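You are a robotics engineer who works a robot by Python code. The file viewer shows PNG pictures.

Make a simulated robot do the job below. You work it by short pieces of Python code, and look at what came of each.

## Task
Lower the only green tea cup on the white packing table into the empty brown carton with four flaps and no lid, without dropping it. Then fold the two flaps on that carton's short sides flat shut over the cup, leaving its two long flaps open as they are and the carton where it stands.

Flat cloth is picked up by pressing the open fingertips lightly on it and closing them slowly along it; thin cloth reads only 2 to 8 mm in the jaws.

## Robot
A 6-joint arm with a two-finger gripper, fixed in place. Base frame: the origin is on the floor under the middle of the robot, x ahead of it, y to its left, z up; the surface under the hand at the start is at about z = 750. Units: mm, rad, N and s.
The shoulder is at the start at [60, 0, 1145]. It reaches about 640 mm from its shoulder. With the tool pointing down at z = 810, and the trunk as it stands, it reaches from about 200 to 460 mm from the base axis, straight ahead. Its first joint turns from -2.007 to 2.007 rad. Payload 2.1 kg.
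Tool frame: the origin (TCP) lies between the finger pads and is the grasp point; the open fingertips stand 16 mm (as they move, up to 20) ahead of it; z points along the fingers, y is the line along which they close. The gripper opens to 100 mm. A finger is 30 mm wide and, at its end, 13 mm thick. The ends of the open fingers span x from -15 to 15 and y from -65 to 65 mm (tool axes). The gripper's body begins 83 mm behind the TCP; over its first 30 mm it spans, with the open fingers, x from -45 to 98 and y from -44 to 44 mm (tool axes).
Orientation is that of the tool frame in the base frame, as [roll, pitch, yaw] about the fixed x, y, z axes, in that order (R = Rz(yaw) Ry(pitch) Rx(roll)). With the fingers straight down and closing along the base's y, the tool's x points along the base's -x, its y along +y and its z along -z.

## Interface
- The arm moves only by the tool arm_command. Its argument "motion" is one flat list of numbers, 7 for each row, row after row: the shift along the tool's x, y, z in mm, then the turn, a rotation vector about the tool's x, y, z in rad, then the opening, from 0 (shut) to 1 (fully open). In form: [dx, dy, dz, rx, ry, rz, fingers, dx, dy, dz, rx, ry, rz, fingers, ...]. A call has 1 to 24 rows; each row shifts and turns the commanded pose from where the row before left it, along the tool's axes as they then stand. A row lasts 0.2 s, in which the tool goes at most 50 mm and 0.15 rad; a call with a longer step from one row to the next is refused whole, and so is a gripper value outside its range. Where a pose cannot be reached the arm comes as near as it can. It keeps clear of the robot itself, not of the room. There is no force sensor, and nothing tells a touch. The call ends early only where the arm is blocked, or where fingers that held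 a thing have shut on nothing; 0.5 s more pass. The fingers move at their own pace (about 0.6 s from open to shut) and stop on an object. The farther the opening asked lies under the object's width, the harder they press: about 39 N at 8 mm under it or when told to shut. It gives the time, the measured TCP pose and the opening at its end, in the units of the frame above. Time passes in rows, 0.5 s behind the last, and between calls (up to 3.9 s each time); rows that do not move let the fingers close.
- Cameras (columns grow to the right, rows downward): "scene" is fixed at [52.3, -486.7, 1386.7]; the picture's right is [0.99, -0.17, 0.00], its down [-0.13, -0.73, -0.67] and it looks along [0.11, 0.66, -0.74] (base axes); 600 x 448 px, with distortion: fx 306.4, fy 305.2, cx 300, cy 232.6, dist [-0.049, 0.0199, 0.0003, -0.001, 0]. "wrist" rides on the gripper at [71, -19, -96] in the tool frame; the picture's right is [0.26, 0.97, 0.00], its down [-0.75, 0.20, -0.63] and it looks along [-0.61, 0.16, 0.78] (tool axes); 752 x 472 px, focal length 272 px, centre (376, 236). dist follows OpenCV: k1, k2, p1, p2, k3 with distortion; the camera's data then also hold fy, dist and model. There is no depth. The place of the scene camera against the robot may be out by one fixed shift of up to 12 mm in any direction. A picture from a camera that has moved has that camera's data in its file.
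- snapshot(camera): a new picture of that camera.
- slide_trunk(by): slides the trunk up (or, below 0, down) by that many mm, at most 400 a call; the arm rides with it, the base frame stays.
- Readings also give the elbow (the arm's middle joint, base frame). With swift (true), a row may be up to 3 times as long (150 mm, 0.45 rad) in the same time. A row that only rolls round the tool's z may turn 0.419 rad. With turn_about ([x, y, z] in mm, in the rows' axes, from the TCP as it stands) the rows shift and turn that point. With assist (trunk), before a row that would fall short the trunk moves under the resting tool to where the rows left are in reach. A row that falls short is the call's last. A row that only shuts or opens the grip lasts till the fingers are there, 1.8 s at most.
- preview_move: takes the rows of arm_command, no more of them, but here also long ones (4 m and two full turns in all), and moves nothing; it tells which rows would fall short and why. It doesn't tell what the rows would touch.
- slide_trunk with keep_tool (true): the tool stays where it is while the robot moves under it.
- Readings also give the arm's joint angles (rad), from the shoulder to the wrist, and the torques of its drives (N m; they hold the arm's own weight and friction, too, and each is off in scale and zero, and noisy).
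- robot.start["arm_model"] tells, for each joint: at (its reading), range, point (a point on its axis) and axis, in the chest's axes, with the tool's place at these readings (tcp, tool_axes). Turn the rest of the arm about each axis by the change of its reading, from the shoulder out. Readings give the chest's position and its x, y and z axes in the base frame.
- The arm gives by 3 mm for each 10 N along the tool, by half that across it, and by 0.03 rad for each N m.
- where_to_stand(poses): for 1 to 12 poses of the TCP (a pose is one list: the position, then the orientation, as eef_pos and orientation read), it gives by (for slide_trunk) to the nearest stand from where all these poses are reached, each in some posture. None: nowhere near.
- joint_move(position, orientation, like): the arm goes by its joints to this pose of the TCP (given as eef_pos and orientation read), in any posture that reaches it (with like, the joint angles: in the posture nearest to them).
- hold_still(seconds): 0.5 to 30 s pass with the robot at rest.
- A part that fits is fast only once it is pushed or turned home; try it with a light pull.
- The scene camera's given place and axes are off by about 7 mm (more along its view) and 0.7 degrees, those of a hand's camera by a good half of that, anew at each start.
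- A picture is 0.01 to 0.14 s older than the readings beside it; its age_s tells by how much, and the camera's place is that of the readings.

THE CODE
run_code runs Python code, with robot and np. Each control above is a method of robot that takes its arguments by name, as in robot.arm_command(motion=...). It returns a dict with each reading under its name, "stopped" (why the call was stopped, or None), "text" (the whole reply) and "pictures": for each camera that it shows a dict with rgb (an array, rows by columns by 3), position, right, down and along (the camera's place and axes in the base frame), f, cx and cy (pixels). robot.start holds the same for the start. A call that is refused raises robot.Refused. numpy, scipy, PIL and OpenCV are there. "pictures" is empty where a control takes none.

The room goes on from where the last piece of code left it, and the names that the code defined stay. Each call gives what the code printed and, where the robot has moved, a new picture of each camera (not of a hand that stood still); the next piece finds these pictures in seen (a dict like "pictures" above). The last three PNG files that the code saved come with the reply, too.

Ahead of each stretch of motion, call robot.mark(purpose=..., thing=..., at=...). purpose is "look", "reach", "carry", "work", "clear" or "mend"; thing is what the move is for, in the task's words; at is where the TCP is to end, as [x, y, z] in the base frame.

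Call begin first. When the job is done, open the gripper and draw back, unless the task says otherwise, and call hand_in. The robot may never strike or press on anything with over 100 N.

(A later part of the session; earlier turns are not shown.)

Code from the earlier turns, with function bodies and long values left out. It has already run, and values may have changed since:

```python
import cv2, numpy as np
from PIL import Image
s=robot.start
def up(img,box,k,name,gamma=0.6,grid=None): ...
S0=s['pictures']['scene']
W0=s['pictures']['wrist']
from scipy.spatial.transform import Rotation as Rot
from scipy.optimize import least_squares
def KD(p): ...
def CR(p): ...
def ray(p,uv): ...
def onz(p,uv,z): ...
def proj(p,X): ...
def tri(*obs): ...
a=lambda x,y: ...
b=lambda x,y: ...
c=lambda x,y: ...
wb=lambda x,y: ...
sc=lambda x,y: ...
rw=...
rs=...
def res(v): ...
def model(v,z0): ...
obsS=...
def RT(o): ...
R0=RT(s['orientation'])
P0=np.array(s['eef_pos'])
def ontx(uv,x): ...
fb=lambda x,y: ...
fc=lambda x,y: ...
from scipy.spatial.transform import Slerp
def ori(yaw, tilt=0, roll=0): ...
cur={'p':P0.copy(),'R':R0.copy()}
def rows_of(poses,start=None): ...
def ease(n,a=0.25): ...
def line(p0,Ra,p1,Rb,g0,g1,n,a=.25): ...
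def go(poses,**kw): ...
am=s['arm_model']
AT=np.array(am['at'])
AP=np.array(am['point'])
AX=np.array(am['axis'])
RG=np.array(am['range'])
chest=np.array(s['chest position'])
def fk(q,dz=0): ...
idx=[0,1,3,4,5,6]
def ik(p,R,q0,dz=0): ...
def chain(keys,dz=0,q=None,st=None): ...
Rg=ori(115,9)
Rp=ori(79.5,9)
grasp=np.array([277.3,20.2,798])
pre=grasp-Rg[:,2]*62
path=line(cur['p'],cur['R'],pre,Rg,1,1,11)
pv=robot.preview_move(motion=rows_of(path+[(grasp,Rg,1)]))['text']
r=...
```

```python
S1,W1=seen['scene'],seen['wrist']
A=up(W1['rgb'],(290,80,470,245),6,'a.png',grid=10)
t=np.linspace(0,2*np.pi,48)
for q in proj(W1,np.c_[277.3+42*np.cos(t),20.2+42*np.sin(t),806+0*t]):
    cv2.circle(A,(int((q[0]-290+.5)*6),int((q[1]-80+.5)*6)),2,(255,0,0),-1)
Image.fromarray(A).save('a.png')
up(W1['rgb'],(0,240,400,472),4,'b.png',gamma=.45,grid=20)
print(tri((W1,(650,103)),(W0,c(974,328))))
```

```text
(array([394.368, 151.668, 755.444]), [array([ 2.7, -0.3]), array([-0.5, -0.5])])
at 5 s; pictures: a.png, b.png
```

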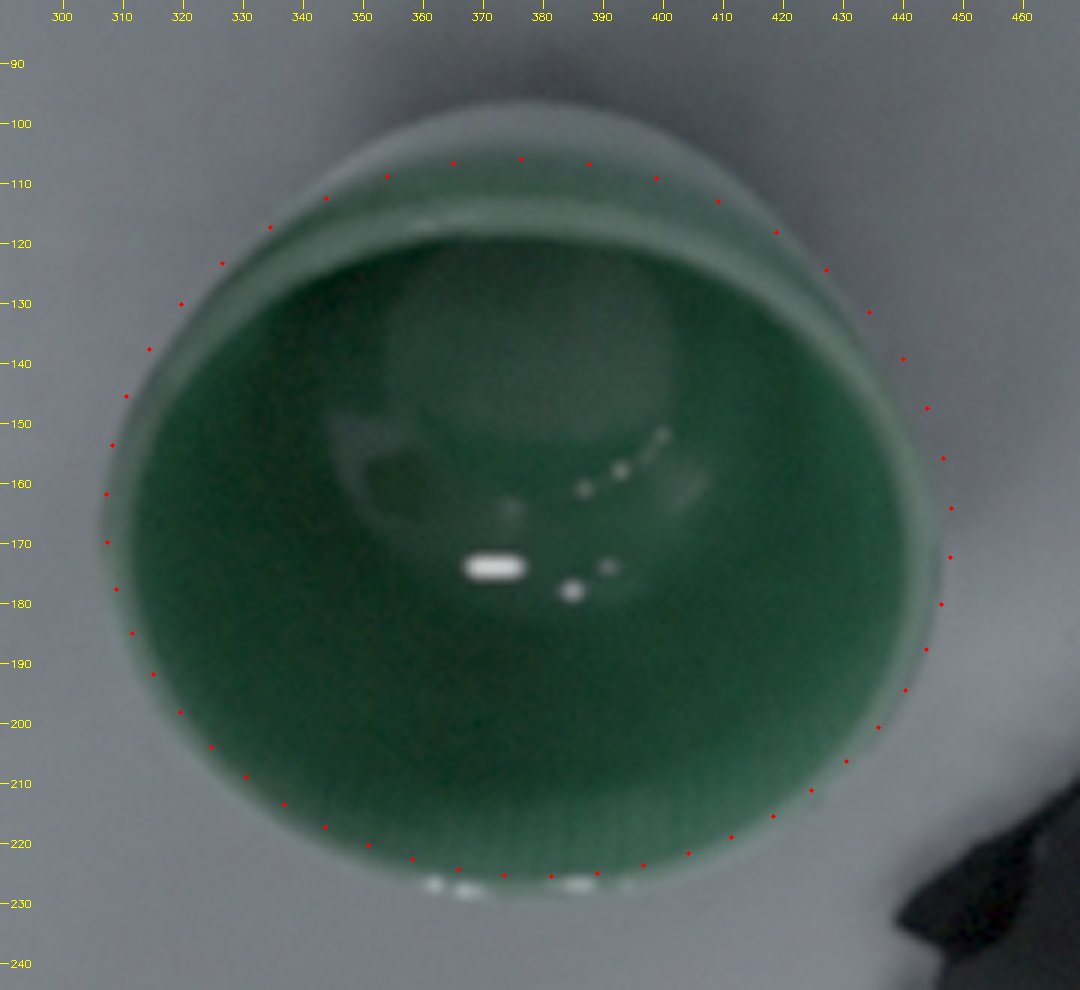

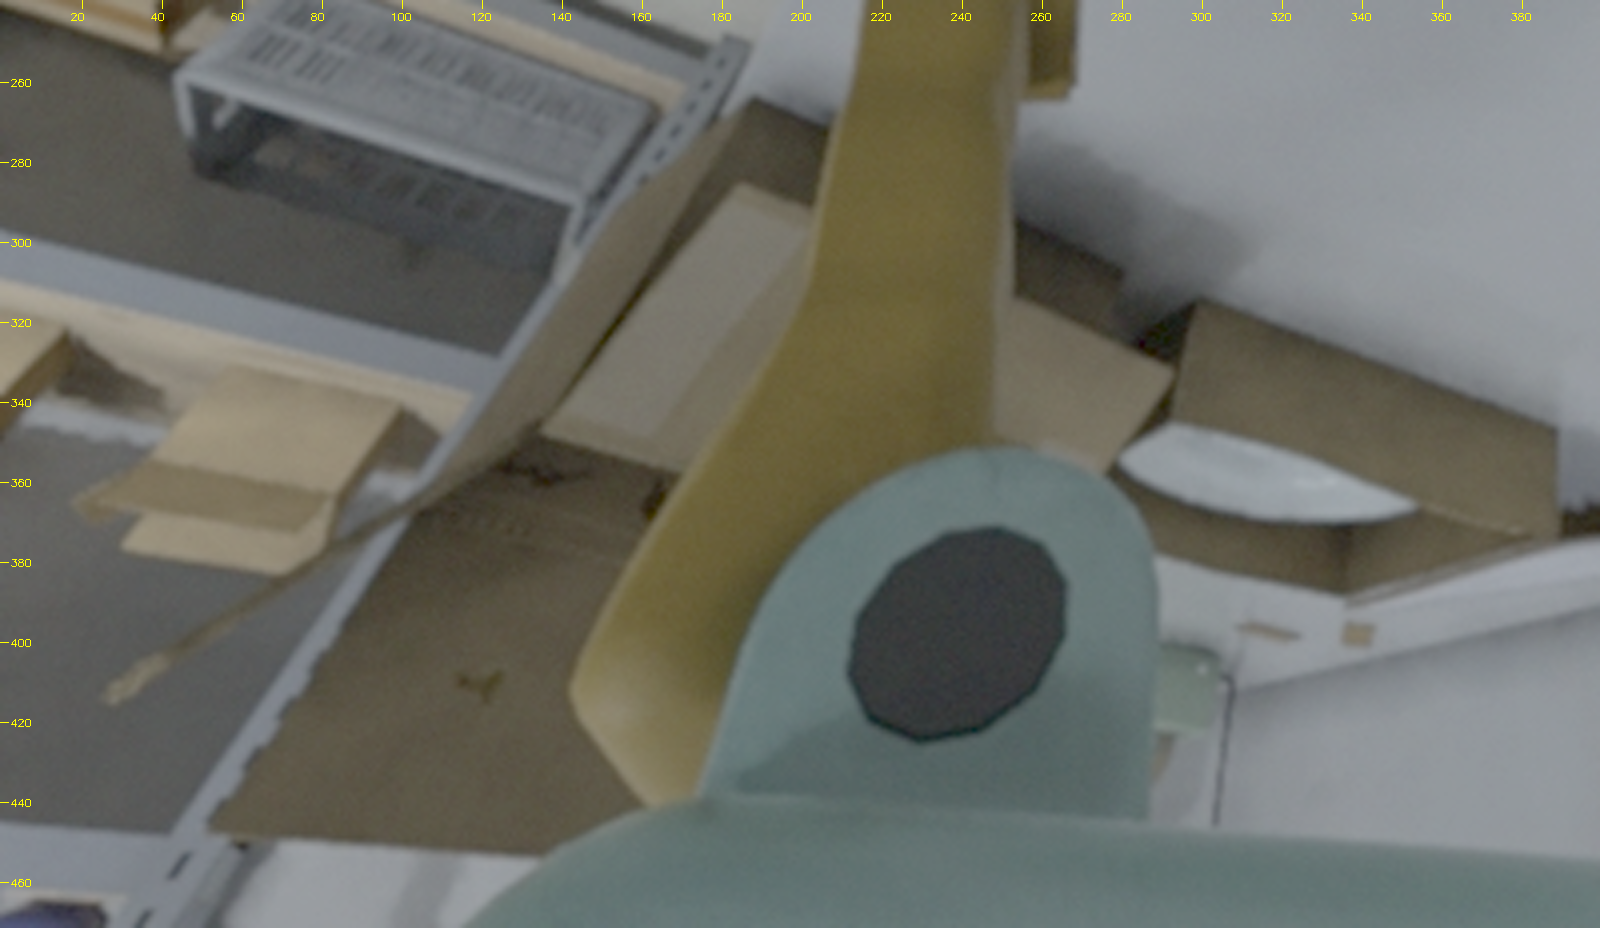

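```python
w1=lambda x,y:(290+x/6-.5,80+y/6-.5)
r1=[w1(*q) for q in [(520,197),(680,222),(810,295),(900,400),(945,550),(905,705),(820,800),(690,872),(530,900),(380,872),(250,803),(145,690),(98,530),(135,395),(225,290),(360,220)]]
for sets in (((W0,rw),(W1,r1)),((W0,rw),(W1,r1),(S0,rs))):
    r=least_squares(lambda v:[np.linalg.norm(onz(p,u,v[2])[:2]-v[:2])-v[3] for p,L in sets for u in L],[250,0,800,40]);print(r.x,np.round(r.fun,1))
wq=lambda x,y:(x/4-.5,240+y/4-.5)
obsW1={k:wq(*q) for k,q in dict(Llf=(738,183),Lrf=(1173,372),tlf=(535,435),Lln=(207,830),Slf=(108,700),Sln=(160,660),brf=(1122,270)).items()}
obsW0=dict(trf=(147,50.5),Lrf=(224,68),Srf=(106.5,93.5))
for k in obsW1: print(k,tri((S0,obsS[k]),(W1,obsW1[k])))
print(tri((W0,obsW0['Lrf']),(W1,obsW1['Lrf'])))
print(onz(W1,wq(755,97),750),onz(W1,wq(1122,270),750))
```

```text
[277.34   19.266 809.352  41.411] [ 0.2  0.4  0.1 -0.6 -0.4  0.4  0.4 -0.  -0.3 -0.5 -0.1  0.3  0.1  0.4
 -0.3  0.1  0.1  0.   0.2  0.2 -0.1 -0.   0.5 -0.1 -0.5 -0.2  0.2  0.
 -0.2 -0.3]
[277.096  19.029 808.451  42.072] [-0.8 -0.3 -0.5 -0.9 -0.5  0.4  0.4 -0.2 -0.7 -1.2 -1.  -0.7 -1.  -0.7
 -1.3 -0.8 -0.6 -0.5  0.   0.3  0.1  0.3  0.7 -0.1 -0.7 -0.7 -0.6 -1.
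 -1.2 -1.4  1.5  0.7  0.3 -0.3 -0.   0.4  1.5  2.6  2.9  2.4  1.7  1.3]
Llf (array([ 215.386, -220.388,  800.353]), [array([ 0.1, -0. ]), array([-0.2, -0.1])])
Lrf (array([ 354.539, -246.133,  802.097]), [array([-0.4,  0.2]), array([0.5, 0.5])])
tlf (array([ 205.466, -275.833,  854.032]), [array([-0.2,  0. ]), array([0.4, 0.2])])
Lln (array([ 186.616, -380.865,  931.746]), [array([-0.2,  0. ]), array([0.3, 0.1])])
Slf (array([ 167.301, -273.551,  916.096]), [array([-0.2,  0. ]), array([0.6, 0.2])])
Sln (array([ 154.409, -376.667,  898.955]), [array([ 1.3, -0.1]), array([-2.1, -0.7])])
brf (array([ 345.275, -299.625,  749.034]), [array([-0.6,  0.3]), array([0.7, 0.6])])
(array([ 350.357, -236.588,  805.531]), [array([-0.1, -0.4]), array([0.3, 0.1])])
[ 206.648 -271.04   750.   ] [ 342.99  -296.479  750.   ]
at 5 s; pictures: none, as the robot has not moved
```

```python
cup=np.array([277.3,19.3,807.5]);grasp=cup+8*Rg[:,2]
robot.mark(purpose='reach',thing='green tea cup',at=grasp.tolist())
tgt=grasp+np.array([0.6,-0.7,0])
r=go(line(cur['p'],Rg,tgt,Rg,1,1,6)+[(tgt,Rg,0.78)])
```

```text
time: 7.0
eef_pos: [277.3, 18.6, 800.1]
orientation: [-3.136, 0.159, 2.007]
grip_width: 88.5
joint angles: [-0.25, 0.489, 0.0, 2.389, -0.592, 0.284, 1.957]
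joint torques: [-0.07, -4.85, 0.31, -1.21, 0.02, 0.11, -0.06]
elbow: [186.3, 33.5, 1203.5]
joints allow a turn about the tool's z of: [1.047, -4.887]
trunk travel left (down, up): [-660.0, 330.0]
chest position: [0.8, -0.2, 1024.2]
chest axes: [[1.0, 0.0, 0.0], [0.0, 1.0, -0.0002], [0.0, 0.0002, 1.0]]
stopped None err [-1.129  1.134  0.502] [-0.004  0.004 -0.001]
at 7 s; pictures: scene, wrist
```

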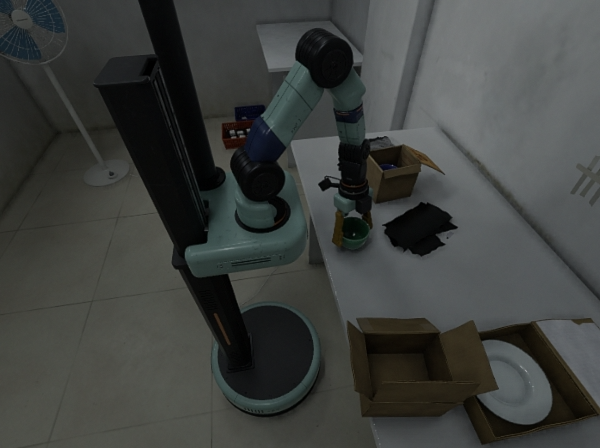

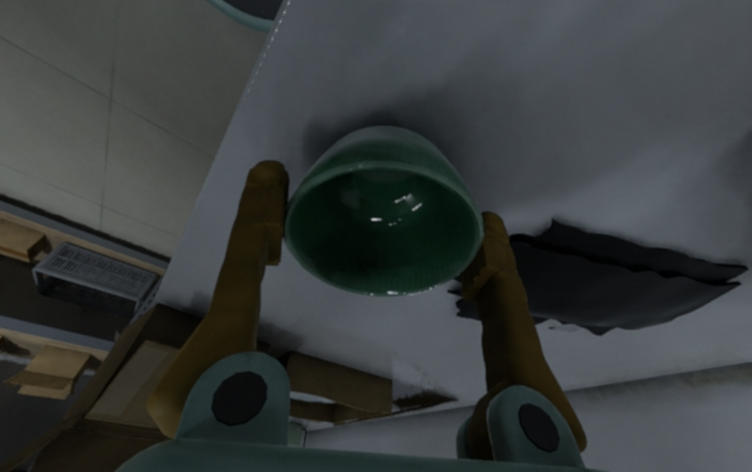

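```python
S2,W2=seen['scene'],seen['wrist']
robot.mark(purpose='carry',thing='green tea cup',at=[267,-340,803])
r=go(line(cur['p'],Rg,cur['p']+[0,-3,25],Rg,.78,.78,3))
W3=robot.snapshot(camera='wrist')['pictures']['wrist']
A=up(W2['rgb'],(230,100,540,320),3,'a.png',grid=20);B=up(W3['rgb'],(230,100,540,320),3,'a.png',grid=20)
Image.fromarray(np.hstack([A,B])).save('a.png')
up(W2['rgb'],(0,270,330,472),4,'b.png',gamma=.45,grid=20)
```

```text
time: 8.1
eef_pos: [279.4, 16.3, 825.2]
orientation: [-3.136, 0.159, 2.006]
grip_width: 88.5
joint angles: [-0.236, 0.368, 0.0, 2.388, -0.424, 0.389, 1.765]
joint torques: [-0.28, -5.16, 0.32, -1.27, -0.03, 0.1, -0.08]
elbow: [167.1, 24.6, 1219.5]
joints allow a turn about the tool's z of: [1.222, -4.712]
trunk travel left (down, up): [-660.0, 330.0]
chest position: [1.1, -0.1, 1024.2]
chest axes: [[1.0, 0.0, -0.0003], [0.0, 1.0, -0.0002], [0.0003, 0.0002, 1.0]]
stopped None err [0.971 1.834 0.602] [-0.004  0.004 -0.002]
at 8 s; pictures: scene, wrist, a.png, b.png
```

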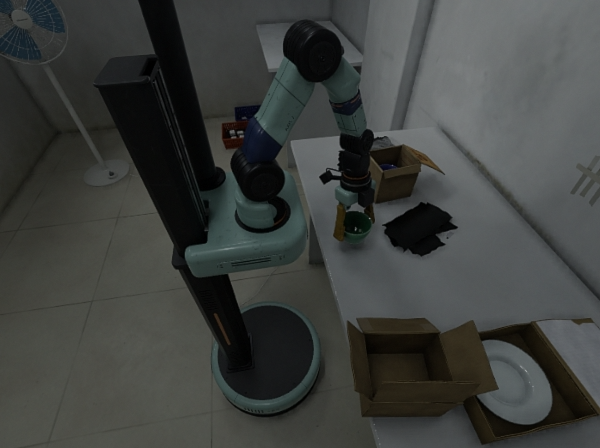

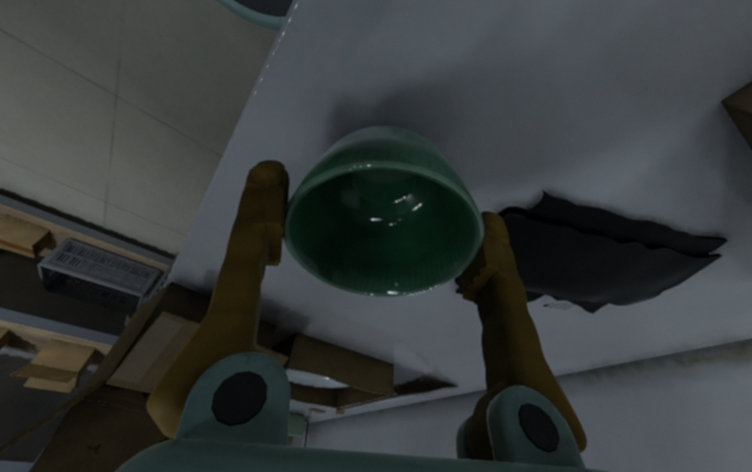

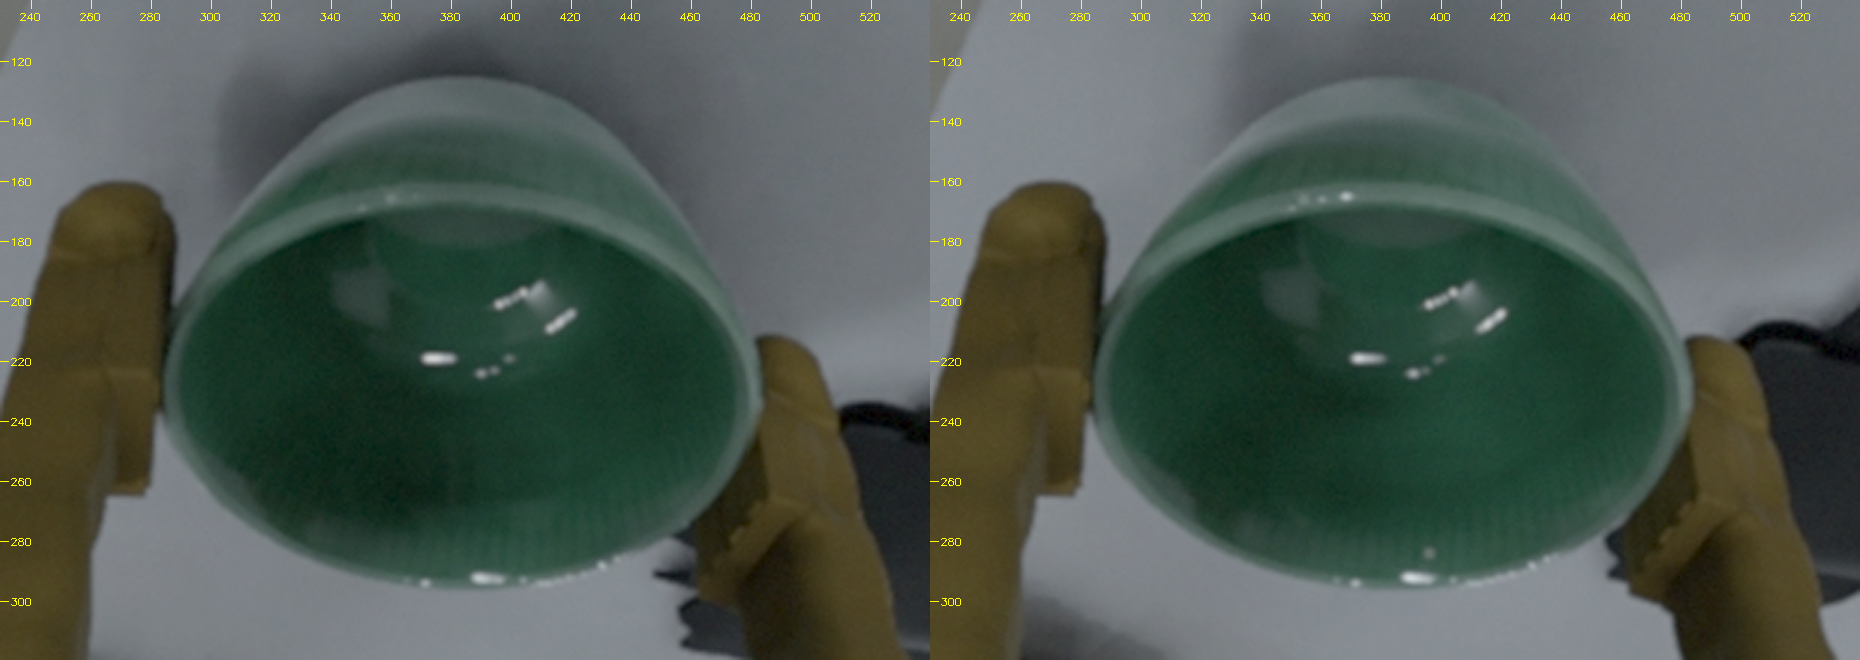

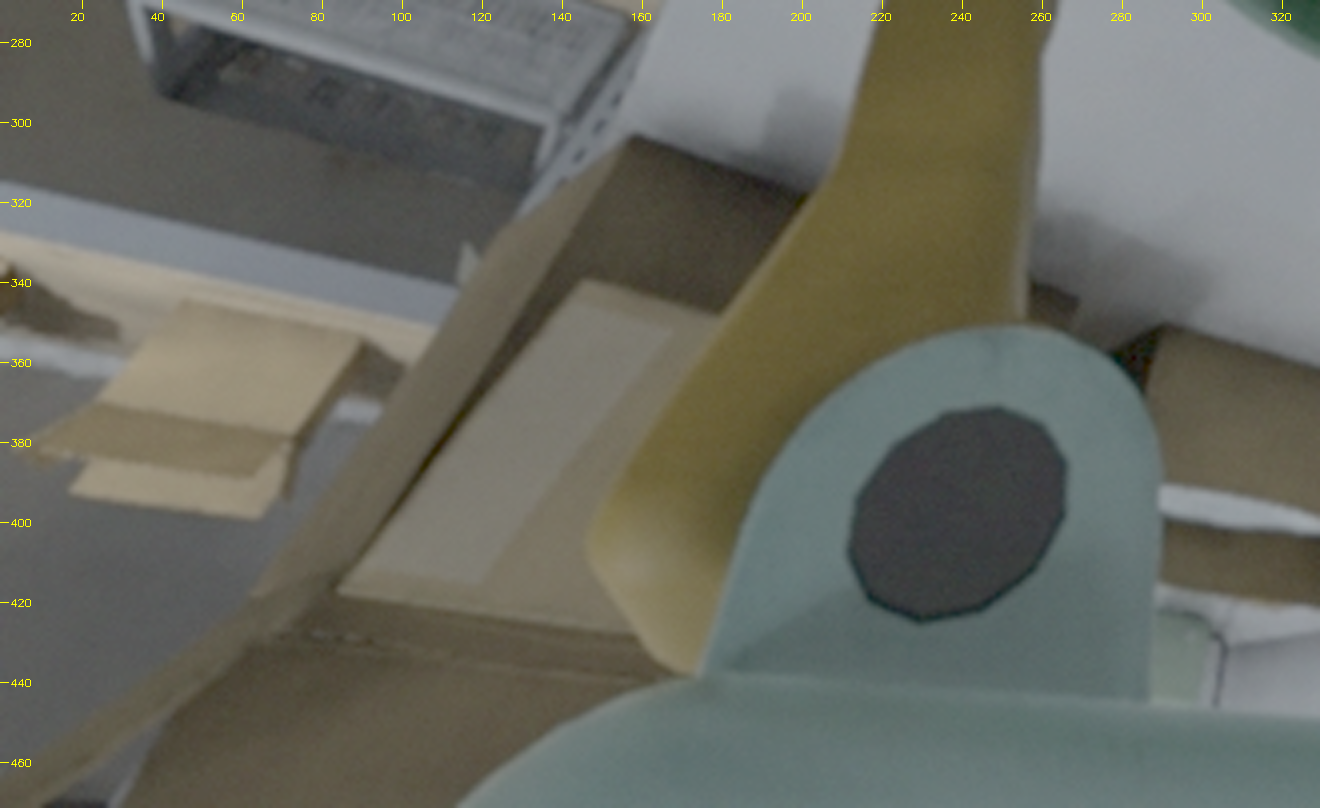

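```python
th=np.radians(-10.3);U=np.array([np.cos(th),np.sin(th),0]);Wv=np.array([-np.sin(th),np.cos(th),0]);Z=np.array([0,0,1.]);C=np.array([265.5,-343,0])
def cb(u,w,z): return C+u*U+w*Wv+z*Z
def bc(X): X=np.array(X)-C; return np.array([X@U,X@Wv,X[2]])
def bez(pts,Ra,Rb,g0,g1,n,a=.25):
    pts=np.array(pts,float);T=np.linspace(0,1,300)
    def ev(t):
        q=pts.copy()
        while len(q)>1: q=q[:-1]*(1-t)+q[1:]*t
        return q[0]
    X=np.array([ev(t) for t in T]);L=np.r_[0,np.cumsum(np.linalg.norm(np.diff(X,axis=0),axis=1))];L/=L[-1]
    sl=Slerp([0,1],Rot.from_matrix([Ra,Rb]))
    return [(ev(np.interp(e,L,T)),sl(min(e,1)).as_matrix(),g0+(g1-g0)*e) for e in ease(n,a)]
Rp=ori(79.7,9)
hover=cb(0,22,932)
path=bez([cur['p'],(282,-15,935),hover+140*Wv+25*Z,hover],Rg,Rp,.78,.78,15)
print(np.array([bc(p[0]) for p in path]))
pv=robot.preview_move(motion=rows_of(path+[(cb(0,2,800),Rp,.78)]))['text'];print(pv)
if 'would fall short' not in pv: r=go(path)
```

```text
[[-50.811 352.761 829.136]
 [-49.447 348.113 842.077]
 [-46.457 337.291 862.028]
 [-41.194 316.819 885.552]
 [-34.763 289.73  905.199]
 [-28.185 259.518 919.585]
 [-21.866 227.546 929.673]
 [-16.049 194.579 936.286]
 [-10.901 161.05  940.024]
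 [ -6.565 127.221 941.301]
 [ -3.185  93.271 940.394]
 [ -1.063  62.011 937.774]
 [ -0.216  39.629 934.88 ]
 [ -0.013  26.316 932.755]
 [ -0.     22.    932.   ]]
every row is in reach
time: 11.4
eef_pos: [269.9, -320.2, 932.5]
orientation: [3.14, 0.158, 1.39]
grip_width: 88.5
joint angles: [0.925, 0.654, 0.0, 1.215, -0.126, 1.168, 0.869]
joint torques: [-0.27, -8.2, 0.36, -3.19, -0.24, -0.17, 0.0]
elbow: [154.8, -124.4, 1180.6]
joints allow a turn about the tool's z of: [2.094, -3.84]
trunk travel left (down, up): [-660.0, 330.0]
chest position: [0.9, -0.5, 1024.2]
chest axes: [[1.0, 0.0, -0.0001], [0.0, 1.0, 0.0002], [0.0001, -0.0002, 1.0]]
stopped None err [0.466 1.155 0.5  ] [-0.001 -0.001 -0.001]
at 11 s; pictures: scene, wrist
```

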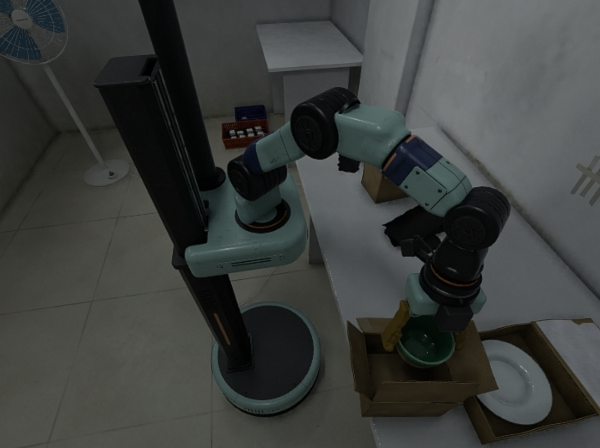

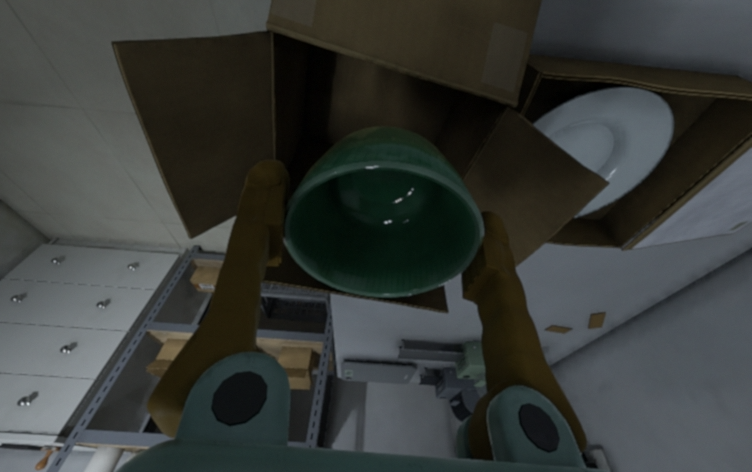

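```python
S4,W4=seen['scene'],seen['wrist']
up(W4['rgb'],(90,0,390,330),4,'a.png',gamma=.45,grid=20)
up(W4['rgb'],(370,0,670,330),4,'b.png',gamma=.45,grid=20)
up(S4['rgb'],(330,220,530,440),5,'c.png',gamma=.45,grid=10)
```

```text
at 11 s; pictures: a.png, b.png, c.png
```

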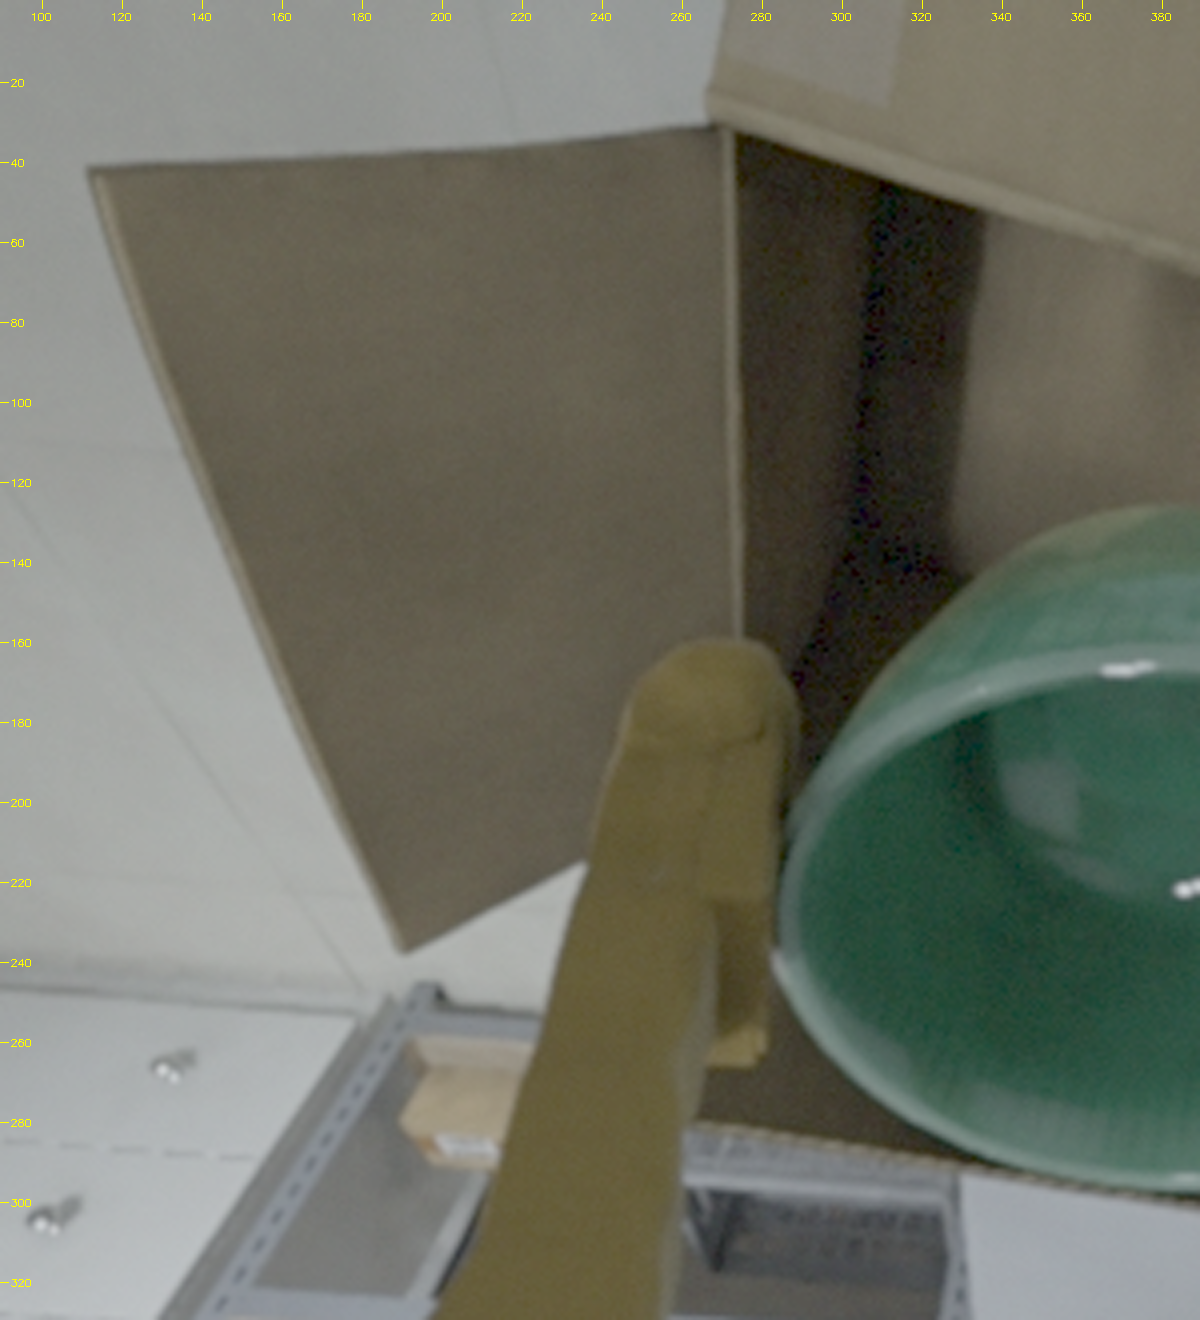

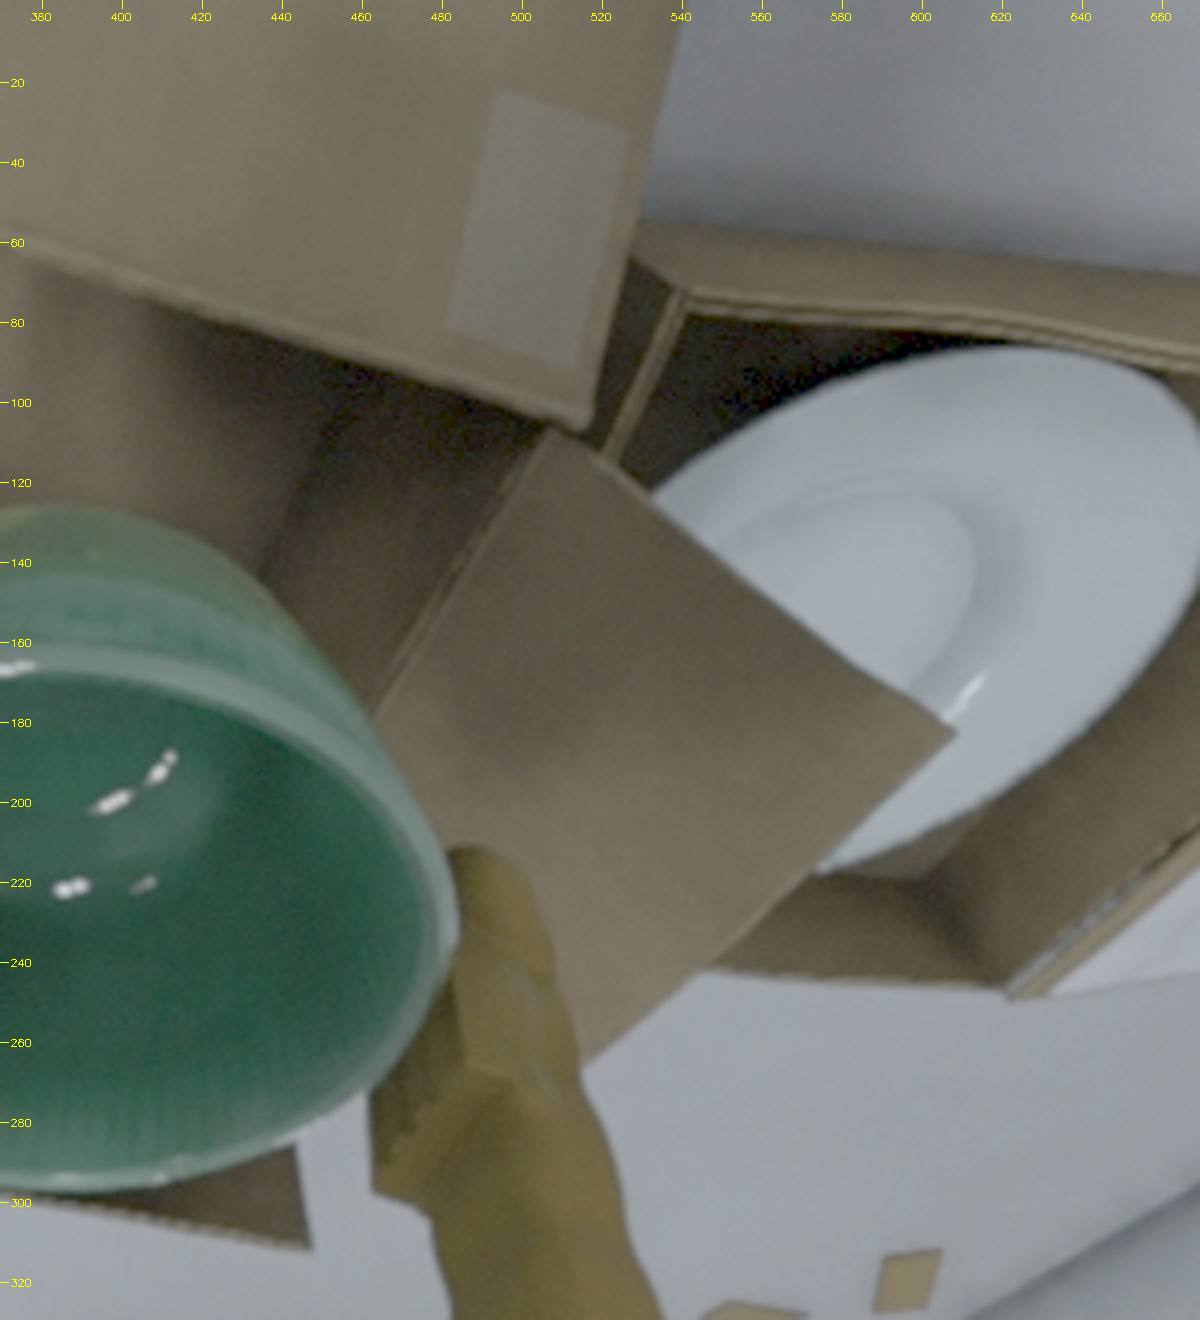

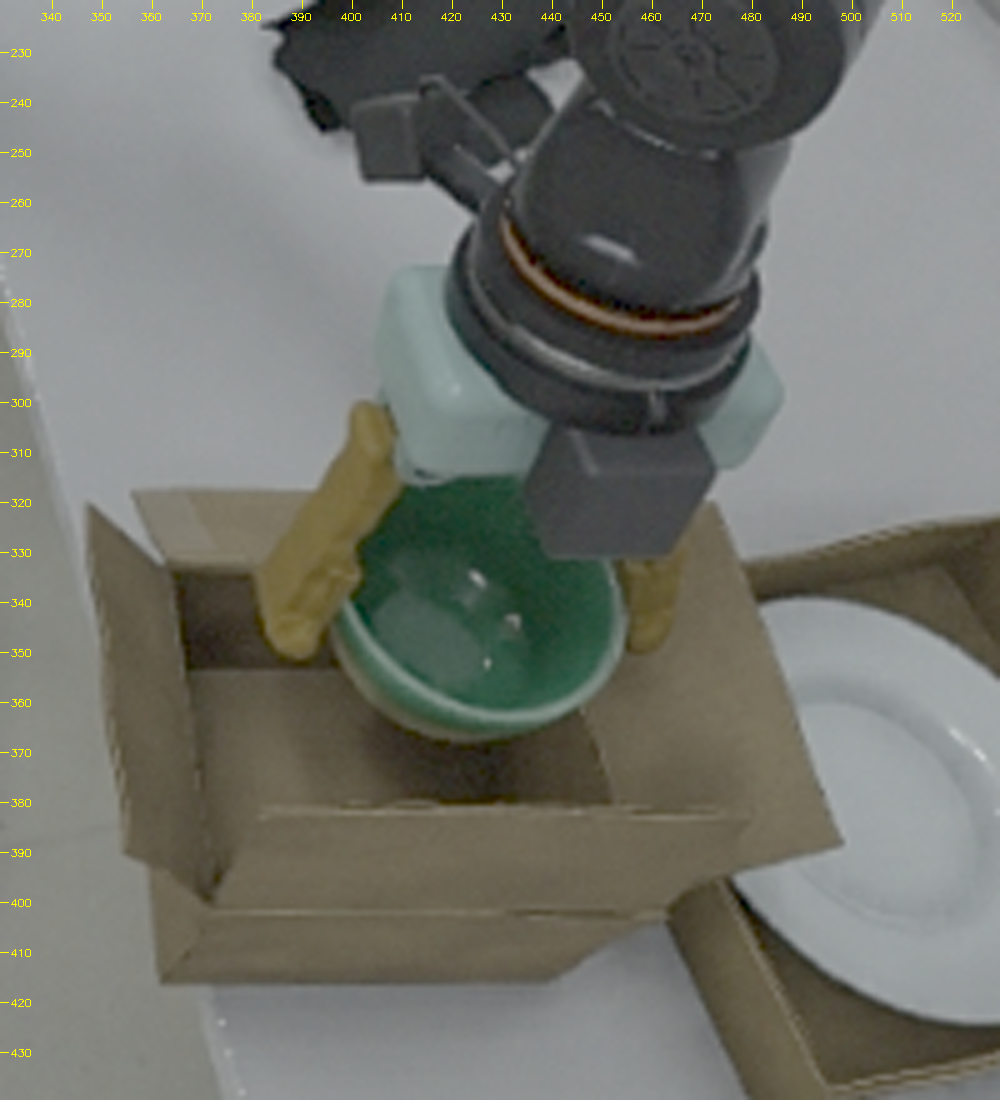

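```python
la=lambda x,y:(90+x/4-.5,y/4-.5);lb=lambda x,y:(370+x/4-.5,y/4-.5);s4=lambda x,y:(330+x/5-.5,220+y/5-.5)
OB={
 'Slf':[(S0,obsS['Slf']),(W1,obsW1['Slf']),(W4,la(92,170))],
 'Sln':[(S0,obsS['Sln']),(W4,la(403,953))],
 'Srf':[(S0,obsS['Srf']),(W0,obsW0['Srf']),(W4,lb(957,732))],
 'Lrn':[(S0,obsS['Lrn']),(W4,lb(312,1248))],
 'Lln':[(S0,obsS['Lln']),(W1,obsW1['Lln'])],
 'Llf':[(S0,obsS['Llf']),(W1,obsW1['Llf']),(W2,(582/4-.5,270+279/4-.5))],
 'Lrf':[(S0,obsS['Lrf']),(W1,obsW1['Lrf']),(W0,obsW0['Lrf'])],
 'tlf':[(S0,a(200,260)),(W1,obsW1['tlf']),(W4,la(706,108)),(W2,(338/4-.5,270+593/4-.5))],
 'trf':[(S0,a(663,255)),(W0,(148,52)),(W4,lb(590,420))],
 'hrf':[(S0,a(657,272)),(W0,(146.5,47)),(W4,lb(548,430))],
 'brf':[(W1,obsW1['brf']),(W2,(1078/4-.5,270+298/4-.5)),(S0,a(570,378))],
 'b2':[(S0,b(397,440)),(W0,c(974,328)),(W1,(650,103))],
 'b2r':[(S0,b(606,398)),(W0,c(927,440))],
 'b2l':[(S0,b(308,318)),(W0,c(1087,343))],
 'b2t':[(S0,b(337,131)),(W0,c(1167,411))],
 'pb':[(W0,(186.5,78)),(W4,lb(685,297)),(W1,wq(1172,420))],
 'pbb':[(W0,(205,71)),(W1,wq(1200,297)),(W2,(1160/4-.5,270+323/4-.5))],
}
rs4=[s4(*q) for q in [(338,610),(375,662),(430,702),(500,724),(570,712),(612,675),(628,620),(615,570)]]
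def adj(p,v):
    q=dict(p);d=v[:6] if 'dist' in p else v[6:12]
    R=CR(p);q['position']=np.array(p['position'])+R.T@d[:3]
    R=Rot.from_rotvec(d[3:]).as_matrix()@R;q['right'],q['down'],q['along']=R
    return q
keys=list(OB);X0=np.concatenate([tri(*OB[k])[0] for k in keys])
cupT=RT([-3.136,0.159,2.007]).T@(np.array([277.3,19.3,808.5])-[277.3,18.6,800.1])
cup4=np.array([269.9,-320.2,932.5])+Rp@cupT
def res(v):
    out=[];X=dict(zip(keys,v[16:].reshape(-1,3)));A={id(p):adj(p,v) for p in (S0,W0,W1,W2,W4)}
    for k in keys:
        for p,u in OB[k]: out+=list((proj(A[id(p)],X[k])[0]-u)/(0.6 if p is S0 else 1.0))
    cu=v[12:16]
    for p,L in ((W0,rw),(W1,r1),(S0,rs)): out+=[(np.linalg.norm(onz(A[id(p)],u,cu[2])[:2]-cu[:2])-cu[3])/1.5 for u in L]
    out+=[(np.linalg.norm(onz(A[id(S0)],u,cup4[2])[:2]-cup4[:2])-cu[3])/2 for u in rs4]
    out+=[(X[k][2]-750)/3 for k in('brf','b2','b2r','b2l','pbb')]
    out+=list(v[:3]/5)+list(v[3:6]/.008)+list(v[6:9]/2.3)+list(v[9:12]/.0045)
    return np.array(out)
r=least_squares(res,np.r_[np.zeros(12),277,19,808,42,X0],loss='soft_l1',x_scale='jac');V=r.x
print(V[:16],np.std(r.fun))
for k,X in zip(keys,V[16:].reshape(-1,3)): print(k,X,bc(X),'raw',bc(tri(*OB[k])[0]))
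Sa=adj(S0,V);W4a=adj(W4,V)
for k in('bln','brn'):print(k,bc(onz(Sa,obsS[k],750)))
for k in('tln','trn'):print(k,bc(onz(Sa,obsS[k],854)))
print('Srn',bc(onz(Sa,obsS['Srn'],907)))
for q in (la(730,135),la(738,630),lb(548,430),lb(378,715)):print('hinge',bc(onz(W4a,q,848)))
# grey block on the wrist, in tool axes
for q in ((540,555),(670,555),(597,470),(715,470)):
    o,d=ray(Sa,s4(*q));o=Rp.T@(o-[269.9,-320.2,932.5]);d=Rp.T@d
    print([ (o+d*(z-o[2])/d[2]).round() for z in (-110,-125,-140,-155)])
```

```text
[  5.943  -4.72   20.789   0.003   0.006  -0.005  -5.592  -0.119  -3.986
  -0.003  -0.017   0.    273.289  19.118 810.241  41.952] 1.246130599709348
Slf [ 171.329 -262.271  912.984] [-107.088   62.59   912.984] raw [-107.351   56.809  911.381]
Sln [ 152.559 -366.4    908.802] [-106.937  -43.217  908.802] raw [-106.967  -53.215  902.083]
Srf [ 373.424 -299.207  909.181] [ 98.354  62.384 909.181] raw [106.564  57.343 901.864]
Lrn [ 319.12  -393.642  932.337] [ 61.811 -40.238 932.337] raw [ 70.208 -50.714 925.88 ]
Lln [ 187.651 -368.396  930.43 ] [-72.054 -38.906 930.43 ] raw [-70.842 -51.359 931.746]
Llf [ 214.83  -212.649  801.728] [-73.161 119.19  801.728] raw [-70.722 111.946 799.709]
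Lrf [ 349.862 -237.96   804.599] [ 64.221 118.431 804.599] raw [ 68.954 114.291 800.866]
tlf [ 203.94  -265.541  853.506] [-74.418  65.204 853.506] raw [-70.989  59.68  852.596]
trf [ 341.982 -289.206  853.445] [ 65.631  66.602 853.445] raw [ 72.829  61.292 844.063]
hrf [ 338.867 -292.649  849.287] [ 63.182  62.658 849.287] raw [ 70.419  57.354 839.948]
brf [ 343.476 -289.016  750.84 ] [ 67.067  67.056 750.84 ] raw [ 71.787  57.626 748.257]
b2 [391.603 154.73  755.339] [ 35.076 512.257 755.339] raw [ 38.052 509.312 757.675]
b2r [510.474 173.054 749.322] [148.754 551.54  749.322] raw [150.478 543.128 758.98 ]
b2l [378.866 261.014 749.867] [  3.54  614.55  749.867] raw [  5.861 599.939 764.502]
b2t [372.327 248.585 874.982] [ -0.672 601.152 874.982] raw [ -2.28  573.612 897.86 ]
pb [ 374.303 -285.512  801.165] [ 96.771  76.016 801.165] raw [ 97.894  74.004 800.403]
pbb [ 372.619 -285.288  751.773] [ 95.073  75.935 751.773] raw [ 95.151  76.116 753.368]
bln [-73.795 -47.057 750.   ]
brn [ 67.    -46.944 750.   ]
tln [-72.804 -46.785 854.   ]
trn [ 67.91  -49.049 854.   ]
Srn [ 99.533 -41.75  907.   ]
hinge [-73.609  61.519 848.   ]
hinge [-72.971 -13.224 848.   ]
hinge [ 63.488  62.302 848.   ]
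hinge [ 64.672   8.639 848.   ]
[array([ -59.,  -30., -110.]), array([ -69.,  -37., -125.]), array([ -79.,  -45., -140.]), array([ -89.,  -52., -155.])]
[array([ -60.,   -1., -110.]), array([ -69.,  -10., -125.]), array([ -79.,  -19., -140.]), array([ -89.,  -27., -155.])]
[array([ -37.,   -9., -110.]), array([ -48.,  -17., -125.]), array([ -58.,  -26., -140.]), array([ -69.,  -34., -155.])]
[array([ -37.,   19., -110.]), array([ -48.,    9., -125.]), array([ -59.,   -1., -140.]), array([ -69.,  -11., -155.])]
at 11 s; pictures: none, as the robot has not moved
```

```python
OB.pop('b2t',None)
keys=list(OB);X0=np.concatenate([tri(*OB[k])[0] for k in keys])
P4=np.array([269.9,-320.2,932.5]);R4=RT([3.14,0.158,1.39])
sa=lambda x,y:(360+x/6-.5,y/6-.5)
# symmetric gripper features: (x,y,z) in tool axes, sign of y, picture, pose
G={'piv':([17,29.3,-76.4],[(W0,P0,R0,-1,fb(328,775)),(W0,P0,R0,1,fc(436,912)),(S0,P0,R0,-1,sa(412,668)),(S0,P0,R0,1,sa(302,556))]),
   'pad':([14,40.5,-25],[(W0,P0,R0,-1,fb(415,247)),(W0,P0,R0,1,fc(266,275)),(S0,P0,R0,-1,sa(378,885)),(S0,P0,R0,1,sa(243,712))]),
   'padf':([-14,40.5,-25],[(W0,P0,R0,-1,fb(416,372)),(W0,P0,R0,1,fc(168,402)),(S0,P0,R0,1,sa(308,708))])}
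G0=np.concatenate([g[0] for g in G.values()])
def res(v,show=False):
    out=[];X=dict(zip(keys,v[25:].reshape(-1,3)));A={id(p):adj(p,v) for p in (S0,W0,W1,W2,W4)}
    for k in keys:
        e=[proj(A[id(p)],X[k])[0]-u for p,u in OB[k]];out+=list(np.ravel(e))
        if show:print(k,bc(X[k]),np.round(e,1).tolist())
    for (k,(g0,L)),g in zip(G.items(),v[16:25].reshape(-1,3)):
        e=[proj(A[id(p)],P+R@(g*[1,sg,1]))[0]-u for p,P,R,sg,u in L];out+=list(np.ravel(e)/1.5)
        if show:print(k,g,np.round(e,1).tolist())
    out+=list((v[19:22]*[-1,1,1]-v[22:25])/1)
    cu=v[12:16]
    for p,L in ((W0,rw),(W1,r1),(S0,rs)): out+=[(np.linalg.norm(onz(A[id(p)],u,cu[2])[:2]-cu[:2])-cu[3])/2 for u in L]
    e=[(np.linalg.norm(onz(A[id(S0)],u,cup4[2])[:2]-cup4[:2])-cu[3])/2 for u in rs4];out+=e
    if show:print('cup4',np.round(e,1))
    out+=[(X[k][2]-750)/3 for k in('brf','b2','b2r','b2l','pbb')]
    out=np.array(out);out=np.sign(out)*np.sqrt(2*(np.sqrt(1+out**2)-1))
    return np.r_[out,v[:3]/[4,4,6],v[3:6]/.007,v[6:9]/2.3,v[9:12]/.0045]
r=least_squares(res,np.r_[np.zeros(12),277,19,808,42,G0,X0],x_scale='jac');V=r.x
print(V[:16],np.std(r.fun));res(V,True)
Sa=adj(S0,V);W4a=adj(W4,V)
for k in('bln','brn'):print(k,bc(onz(Sa,obsS[k],750)))
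for k in('tln','trn'):print(k,bc(onz(Sa,obsS[k],852)))
for q in (la(730,135),la(738,630),lb(548,430),lb(378,715)):print('hinge',bc(onz(W4a,q,847)))
for q in ((540,555),(670,555),(597,470),(715,470)):
    o,d=ray(Sa,s4(*q));o=R4.T@(o-P4);d=R4.T@d
    print([ (o+d*(z-o[2])/d[2]).round() for z in (-80,-90,-100,-110,-120)])
```

```text
[  7.539  -4.033  20.84    0.003   0.005  -0.009  -2.653   0.707  -2.24
  -0.005  -0.006   0.002 275.26   18.407 809.066  42.119] 0.7611538860014576
Slf [-103.186   63.059  915.177] [[2.4, -2.0], [15.0, -1.2], [-1.1, 0.6]]
Sln [-105.83   -44.065  908.673] [[0.1, 0.1], [-0.0, -0.0]]
Srf [ 99.792  60.609 907.948] [[0.0, 0.6], [-0.9, 0.0], [0.2, -0.6]]
Lrn [ 63.06  -41.443 931.265] [[0.2, -0.1], [-0.1, -0.0]]
Lln [-72.031 -40.307 931.663] [[-0.8, 0.2], [0.4, 0.3]]
Llf [-72.112 117.506 801.737] [[0.0, 0.4], [2.0, -0.9], [-0.8, 0.6]]
Lrf [ 64.894 117.059 804.007] [[-0.5, 0.0], [0.0, -0.0], [-0.2, 0.2]]
tlf [-72.933  64.466 854.002] [[-0.3, -0.3], [2.3, -2.1], [0.4, 0.1], [-3.8, 0.5]]
trf [ 66.723  65.115 853.026] [[0.6, -0.2], [0.5, -0.7], [0.1, 0.2]]
hrf [ 64.269  61.083 848.555] [[0.0, 0.2], [0.3, -0.7], [0.4, 0.2]]
brf [ 67.16   65.102 750.273] [[1.8, -0.4], [-0.4, 0.8], [-0.7, 0.6]]
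b2 [ 37.104 510.817 753.873] [[-0.3, 0.0], [-0.7, 0.5], [-0.1, -0.3]]
b2r [149.41  548.177 749.7  ] [[-1.0, -0.2], [-0.4, 0.3]]
b2l [  5.94  610.603 750.204] [[-0.3, 0.2], [-0.0, 0.2]]
pb [ 97.454  74.177 800.516] [[-1.0, 0.2], [-0.3, -0.4], [0.7, 0.2]]
pbb [ 95.789  73.727 751.202] [[-0.2, -0.3], [0.5, -0.9], [0.1, 0.5]]
piv [ 11.811  32.387 -76.37 ] [[0.2, -0.3], [0.2, 0.2], [0.9, -0.2], [0.7, -0.4]]
pad [ 10.427  43.396 -22.098] [[0.1, -0.0], [0.0, 0.3], [0.3, 0.1], [0.9, 1.8]]
padf [ -9.925  43.18  -22.091] [[-0.7, -0.1], [-0.4, 0.2], [1.0, 1.6]]
cup4 [0.9 0.8 0.8 1.  1.  1.  0.9 0. ]
bln [-73.345 -47.907 750.   ]
brn [ 67.156 -48.411 750.   ]
tln [-71.73  -47.251 852.   ]
trn [ 69.162 -50.15  852.   ]
hinge [-72.323  60.49  847.   ]
hinge [-72.198 -14.621 847.   ]
hinge [ 64.785  60.678 847.   ]
hinge [ 65.615   7.124 847.   ]
[array([-42., -14., -80.]), array([-48., -19., -90.]), array([ -55.,  -24., -100.]), array([ -61.,  -29., -110.]), array([ -67.,  -34., -120.])]
[array([-42.,  18., -80.]), array([-48.,  12., -90.]), array([ -55.,    6., -100.]), array([ -61.,    0., -110.]), array([ -68.,   -6., -120.])]
[array([-17.,   9., -80.]), array([-24.,   4., -90.]), array([ -31.,   -2., -100.]), array([ -38.,   -8., -110.]), array([ -46.,  -13., -120.])]
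[array([-17.,  40., -80.]), array([-24.,  33., -90.]), array([ -32.,   27., -100.]), array([ -39.,   20., -110.]), array([ -46.,   13., -120.])]
at 11 s; pictures: none, as the robot has not moved
```

```python
def sig(p,X): return np.hypot(0.6,1.0*p['f']/np.linalg.norm(X-np.array(p['position'])))
Xi=dict(zip(keys,X0.reshape(-1,3)))
def res(v,show=False):
    out=[];X=dict(zip(keys,v[25:].reshape(-1,3)));A={id(p):adj(p,v) for p in (S0,W0,W1,W2,W4)}
    for k in keys:
        e=[(proj(A[id(p)],X[k])[0]-u)/sig(p,Xi[k]) for p,u in OB[k]];out+=list(np.ravel(e))
        if show:print(k,bc(X[k]),np.round(e,1).tolist())
    for (k,(g0,L)),g in zip(G.items(),v[16:25].reshape(-1,3)):
        e=[proj(A[id(p)],P+R@(g*[1,sg,1]))[0]-u for p,P,R,sg,u in L];out+=list(np.ravel(e)/1.5)
        if show:print(k,g,np.round(e,1).tolist())
    out+=list((v[19:22]*[-1,1,1]-v[22:25])/1)
    cu=v[12:16]
    for p,L in ((W0,rw),(W1,r1),(S0,rs)): out+=[(np.linalg.norm(onz(A[id(p)],u,cu[2])[:2]-cu[:2])-cu[3])/2 for u in L]
    out+=[(np.linalg.norm(onz(A[id(S0)],u,cup4[2])[:2]-cup4[:2])-cu[3])/2 for u in rs4]
    out+=[(X[k][2]-750)/3 for k in('brf','b2','b2r','b2l','pbb')]
    return np.r_[out,v[:3]/[6,6,8],v[3:6]/.007,v[6:9]/2.3,v[9:12]/.0045]
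r=least_squares(res,np.r_[np.zeros(12),277,19,808,42,G0,X0],x_scale='jac',diff_step=None,jac='3-point');V=r.x
print(V[:16],np.std(r.fun));res(V,True)
for k in keys:
    L=[o for o in OB[k] if o[0] is not S0]
    if len(L)>1: X,e=tri(*L);print('wrist only',k,bc(X),e)
```

```text
[ 11.163  -3.067  20.879   0.002   0.011  -0.01   -3.645   1.018  -2.083
  -0.008  -0.012   0.004 274.36   18.578 809.292  42.074] 0.9507027796806878
Slf [-107.155   60.096  914.814] [[-0.3, -0.3], [4.2, -0.8], [-4.9, 2.6]]
Sln [-105.208  -43.929  908.696] [[-0.1, -0.0], [0.1, 0.0]]
Srf [100.077  61.406 907.188] [[0.1, 0.7], [-0.8, -0.1], [0.5, -1.1]]
Lrn [ 63.128 -41.095 931.101] [[-0.0, 0.0], [0.0, 0.0]]
Lln [-70.228 -39.674 929.838] [[-0.5, 0.1], [0.3, 0.3]]
Llf [-71.505 118.235 801.114] [[0.5, 0.4], [1.6, -1.0], [-1.4, 0.7]]
Lrf [ 65.148 117.725 802.952] [[-0.3, 0.1], [-0.6, -0.1], [0.0, 0.7]]
tlf [-71.494  64.604 852.839] [[0.4, -0.0], [2.4, -2.2], [2.9, 0.0], [-4.0, 0.7]]
trf [ 66.949  65.535 852.361] [[1.0, -0.1], [0.5, -0.9], [0.3, 0.1]]
hrf [ 64.576  61.625 848.08 ] [[0.3, 0.3], [0.2, -0.8], [0.7, 0.0]]
brf [ 67.533  66.444 749.365] [[1.6, -0.5], [-0.9, 0.9], [-0.6, 0.5]]
b2 [ 35.021 511.149 754.767] [[-0.4, -0.3], [-0.9, 1.0], [-0.3, -0.8]]
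b2r [147.533 549.31  749.099] [[-1.3, -0.4], [-0.8, 0.6]]
b2l [  3.295 611.142 750.374] [[-0.6, 0.1], [-0.2, 0.3]]
pb [ 97.794  75.005 799.083] [[-0.8, 0.5], [-0.4, -0.7], [0.2, -0.1]]
pbb [ 96.39   74.695 750.17 ] [[-0.1, 0.3], [0.0, -1.0], [-0.3, 0.6]]
piv [ 10.426  33.008 -75.909] [[0.4, -0.2], [0.4, 0.0], [1.4, -0.2], [1.0, -0.7]]
pad [ 10.133  43.594 -21.846] [[0.7, -0.2], [0.7, 0.7], [0.3, -0.1], [0.9, 1.6]]
padf [-10.016  43.264 -21.934] [[-0.3, -0.3], [0.1, 0.4], [0.9, 1.3]]
wrist only Slf [-106.188   61.096  913.69 ] [array([ 9.9, -3.8]), array([-18.7,   0.3])]
wrist only Srf [102.153  59.465 904.578] [array([-2.2,  0.3]), array([-0.2, -3.5])]
wrist only Llf [-69.122 103.756 796.818] [array([0.6, 0.3]), array([-0.7, -0.2])]
wrist only Lrf [ 64.463 119.87  805.531] [array([0.3, 0.1]), array([-0.1, -0.4])]
wrist only tlf [-70.912  63.411 854.247] [array([ 3. , -1.1]), array([-1.7,  0.6]), array([-2.6,  1.5])]
wrist only trf [ 71.24   62.108 845.441] [array([-0.5,  0.5]), array([-0.7, -0.9])]
wrist only hrf [ 69.152  57.507 839.68 ] [array([-0.5,  0.5]), array([-0.7, -0.9])]
wrist only brf [ 75.934  47.184 743.138] [array([0.8, 0.2]), array([-1. , -0.2])]
wrist only b2 [ 38.344 509.739 755.444] [array([-0.5, -0.5]), array([ 2.7, -0.3])]
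wrist only pb [ 97.894  74.004 800.403] [array([-2.9, -0.8]), array([ 0.6, -3.8]), array([ 0.8, -0.3])]
wrist only pbb [ 95.151  76.116 753.368] [array([-0.6, -1.1]), array([ 0.7, -0.8]), array([0.2, 1.1])]
at 11 s; pictures: none, as the robot has not moved
```

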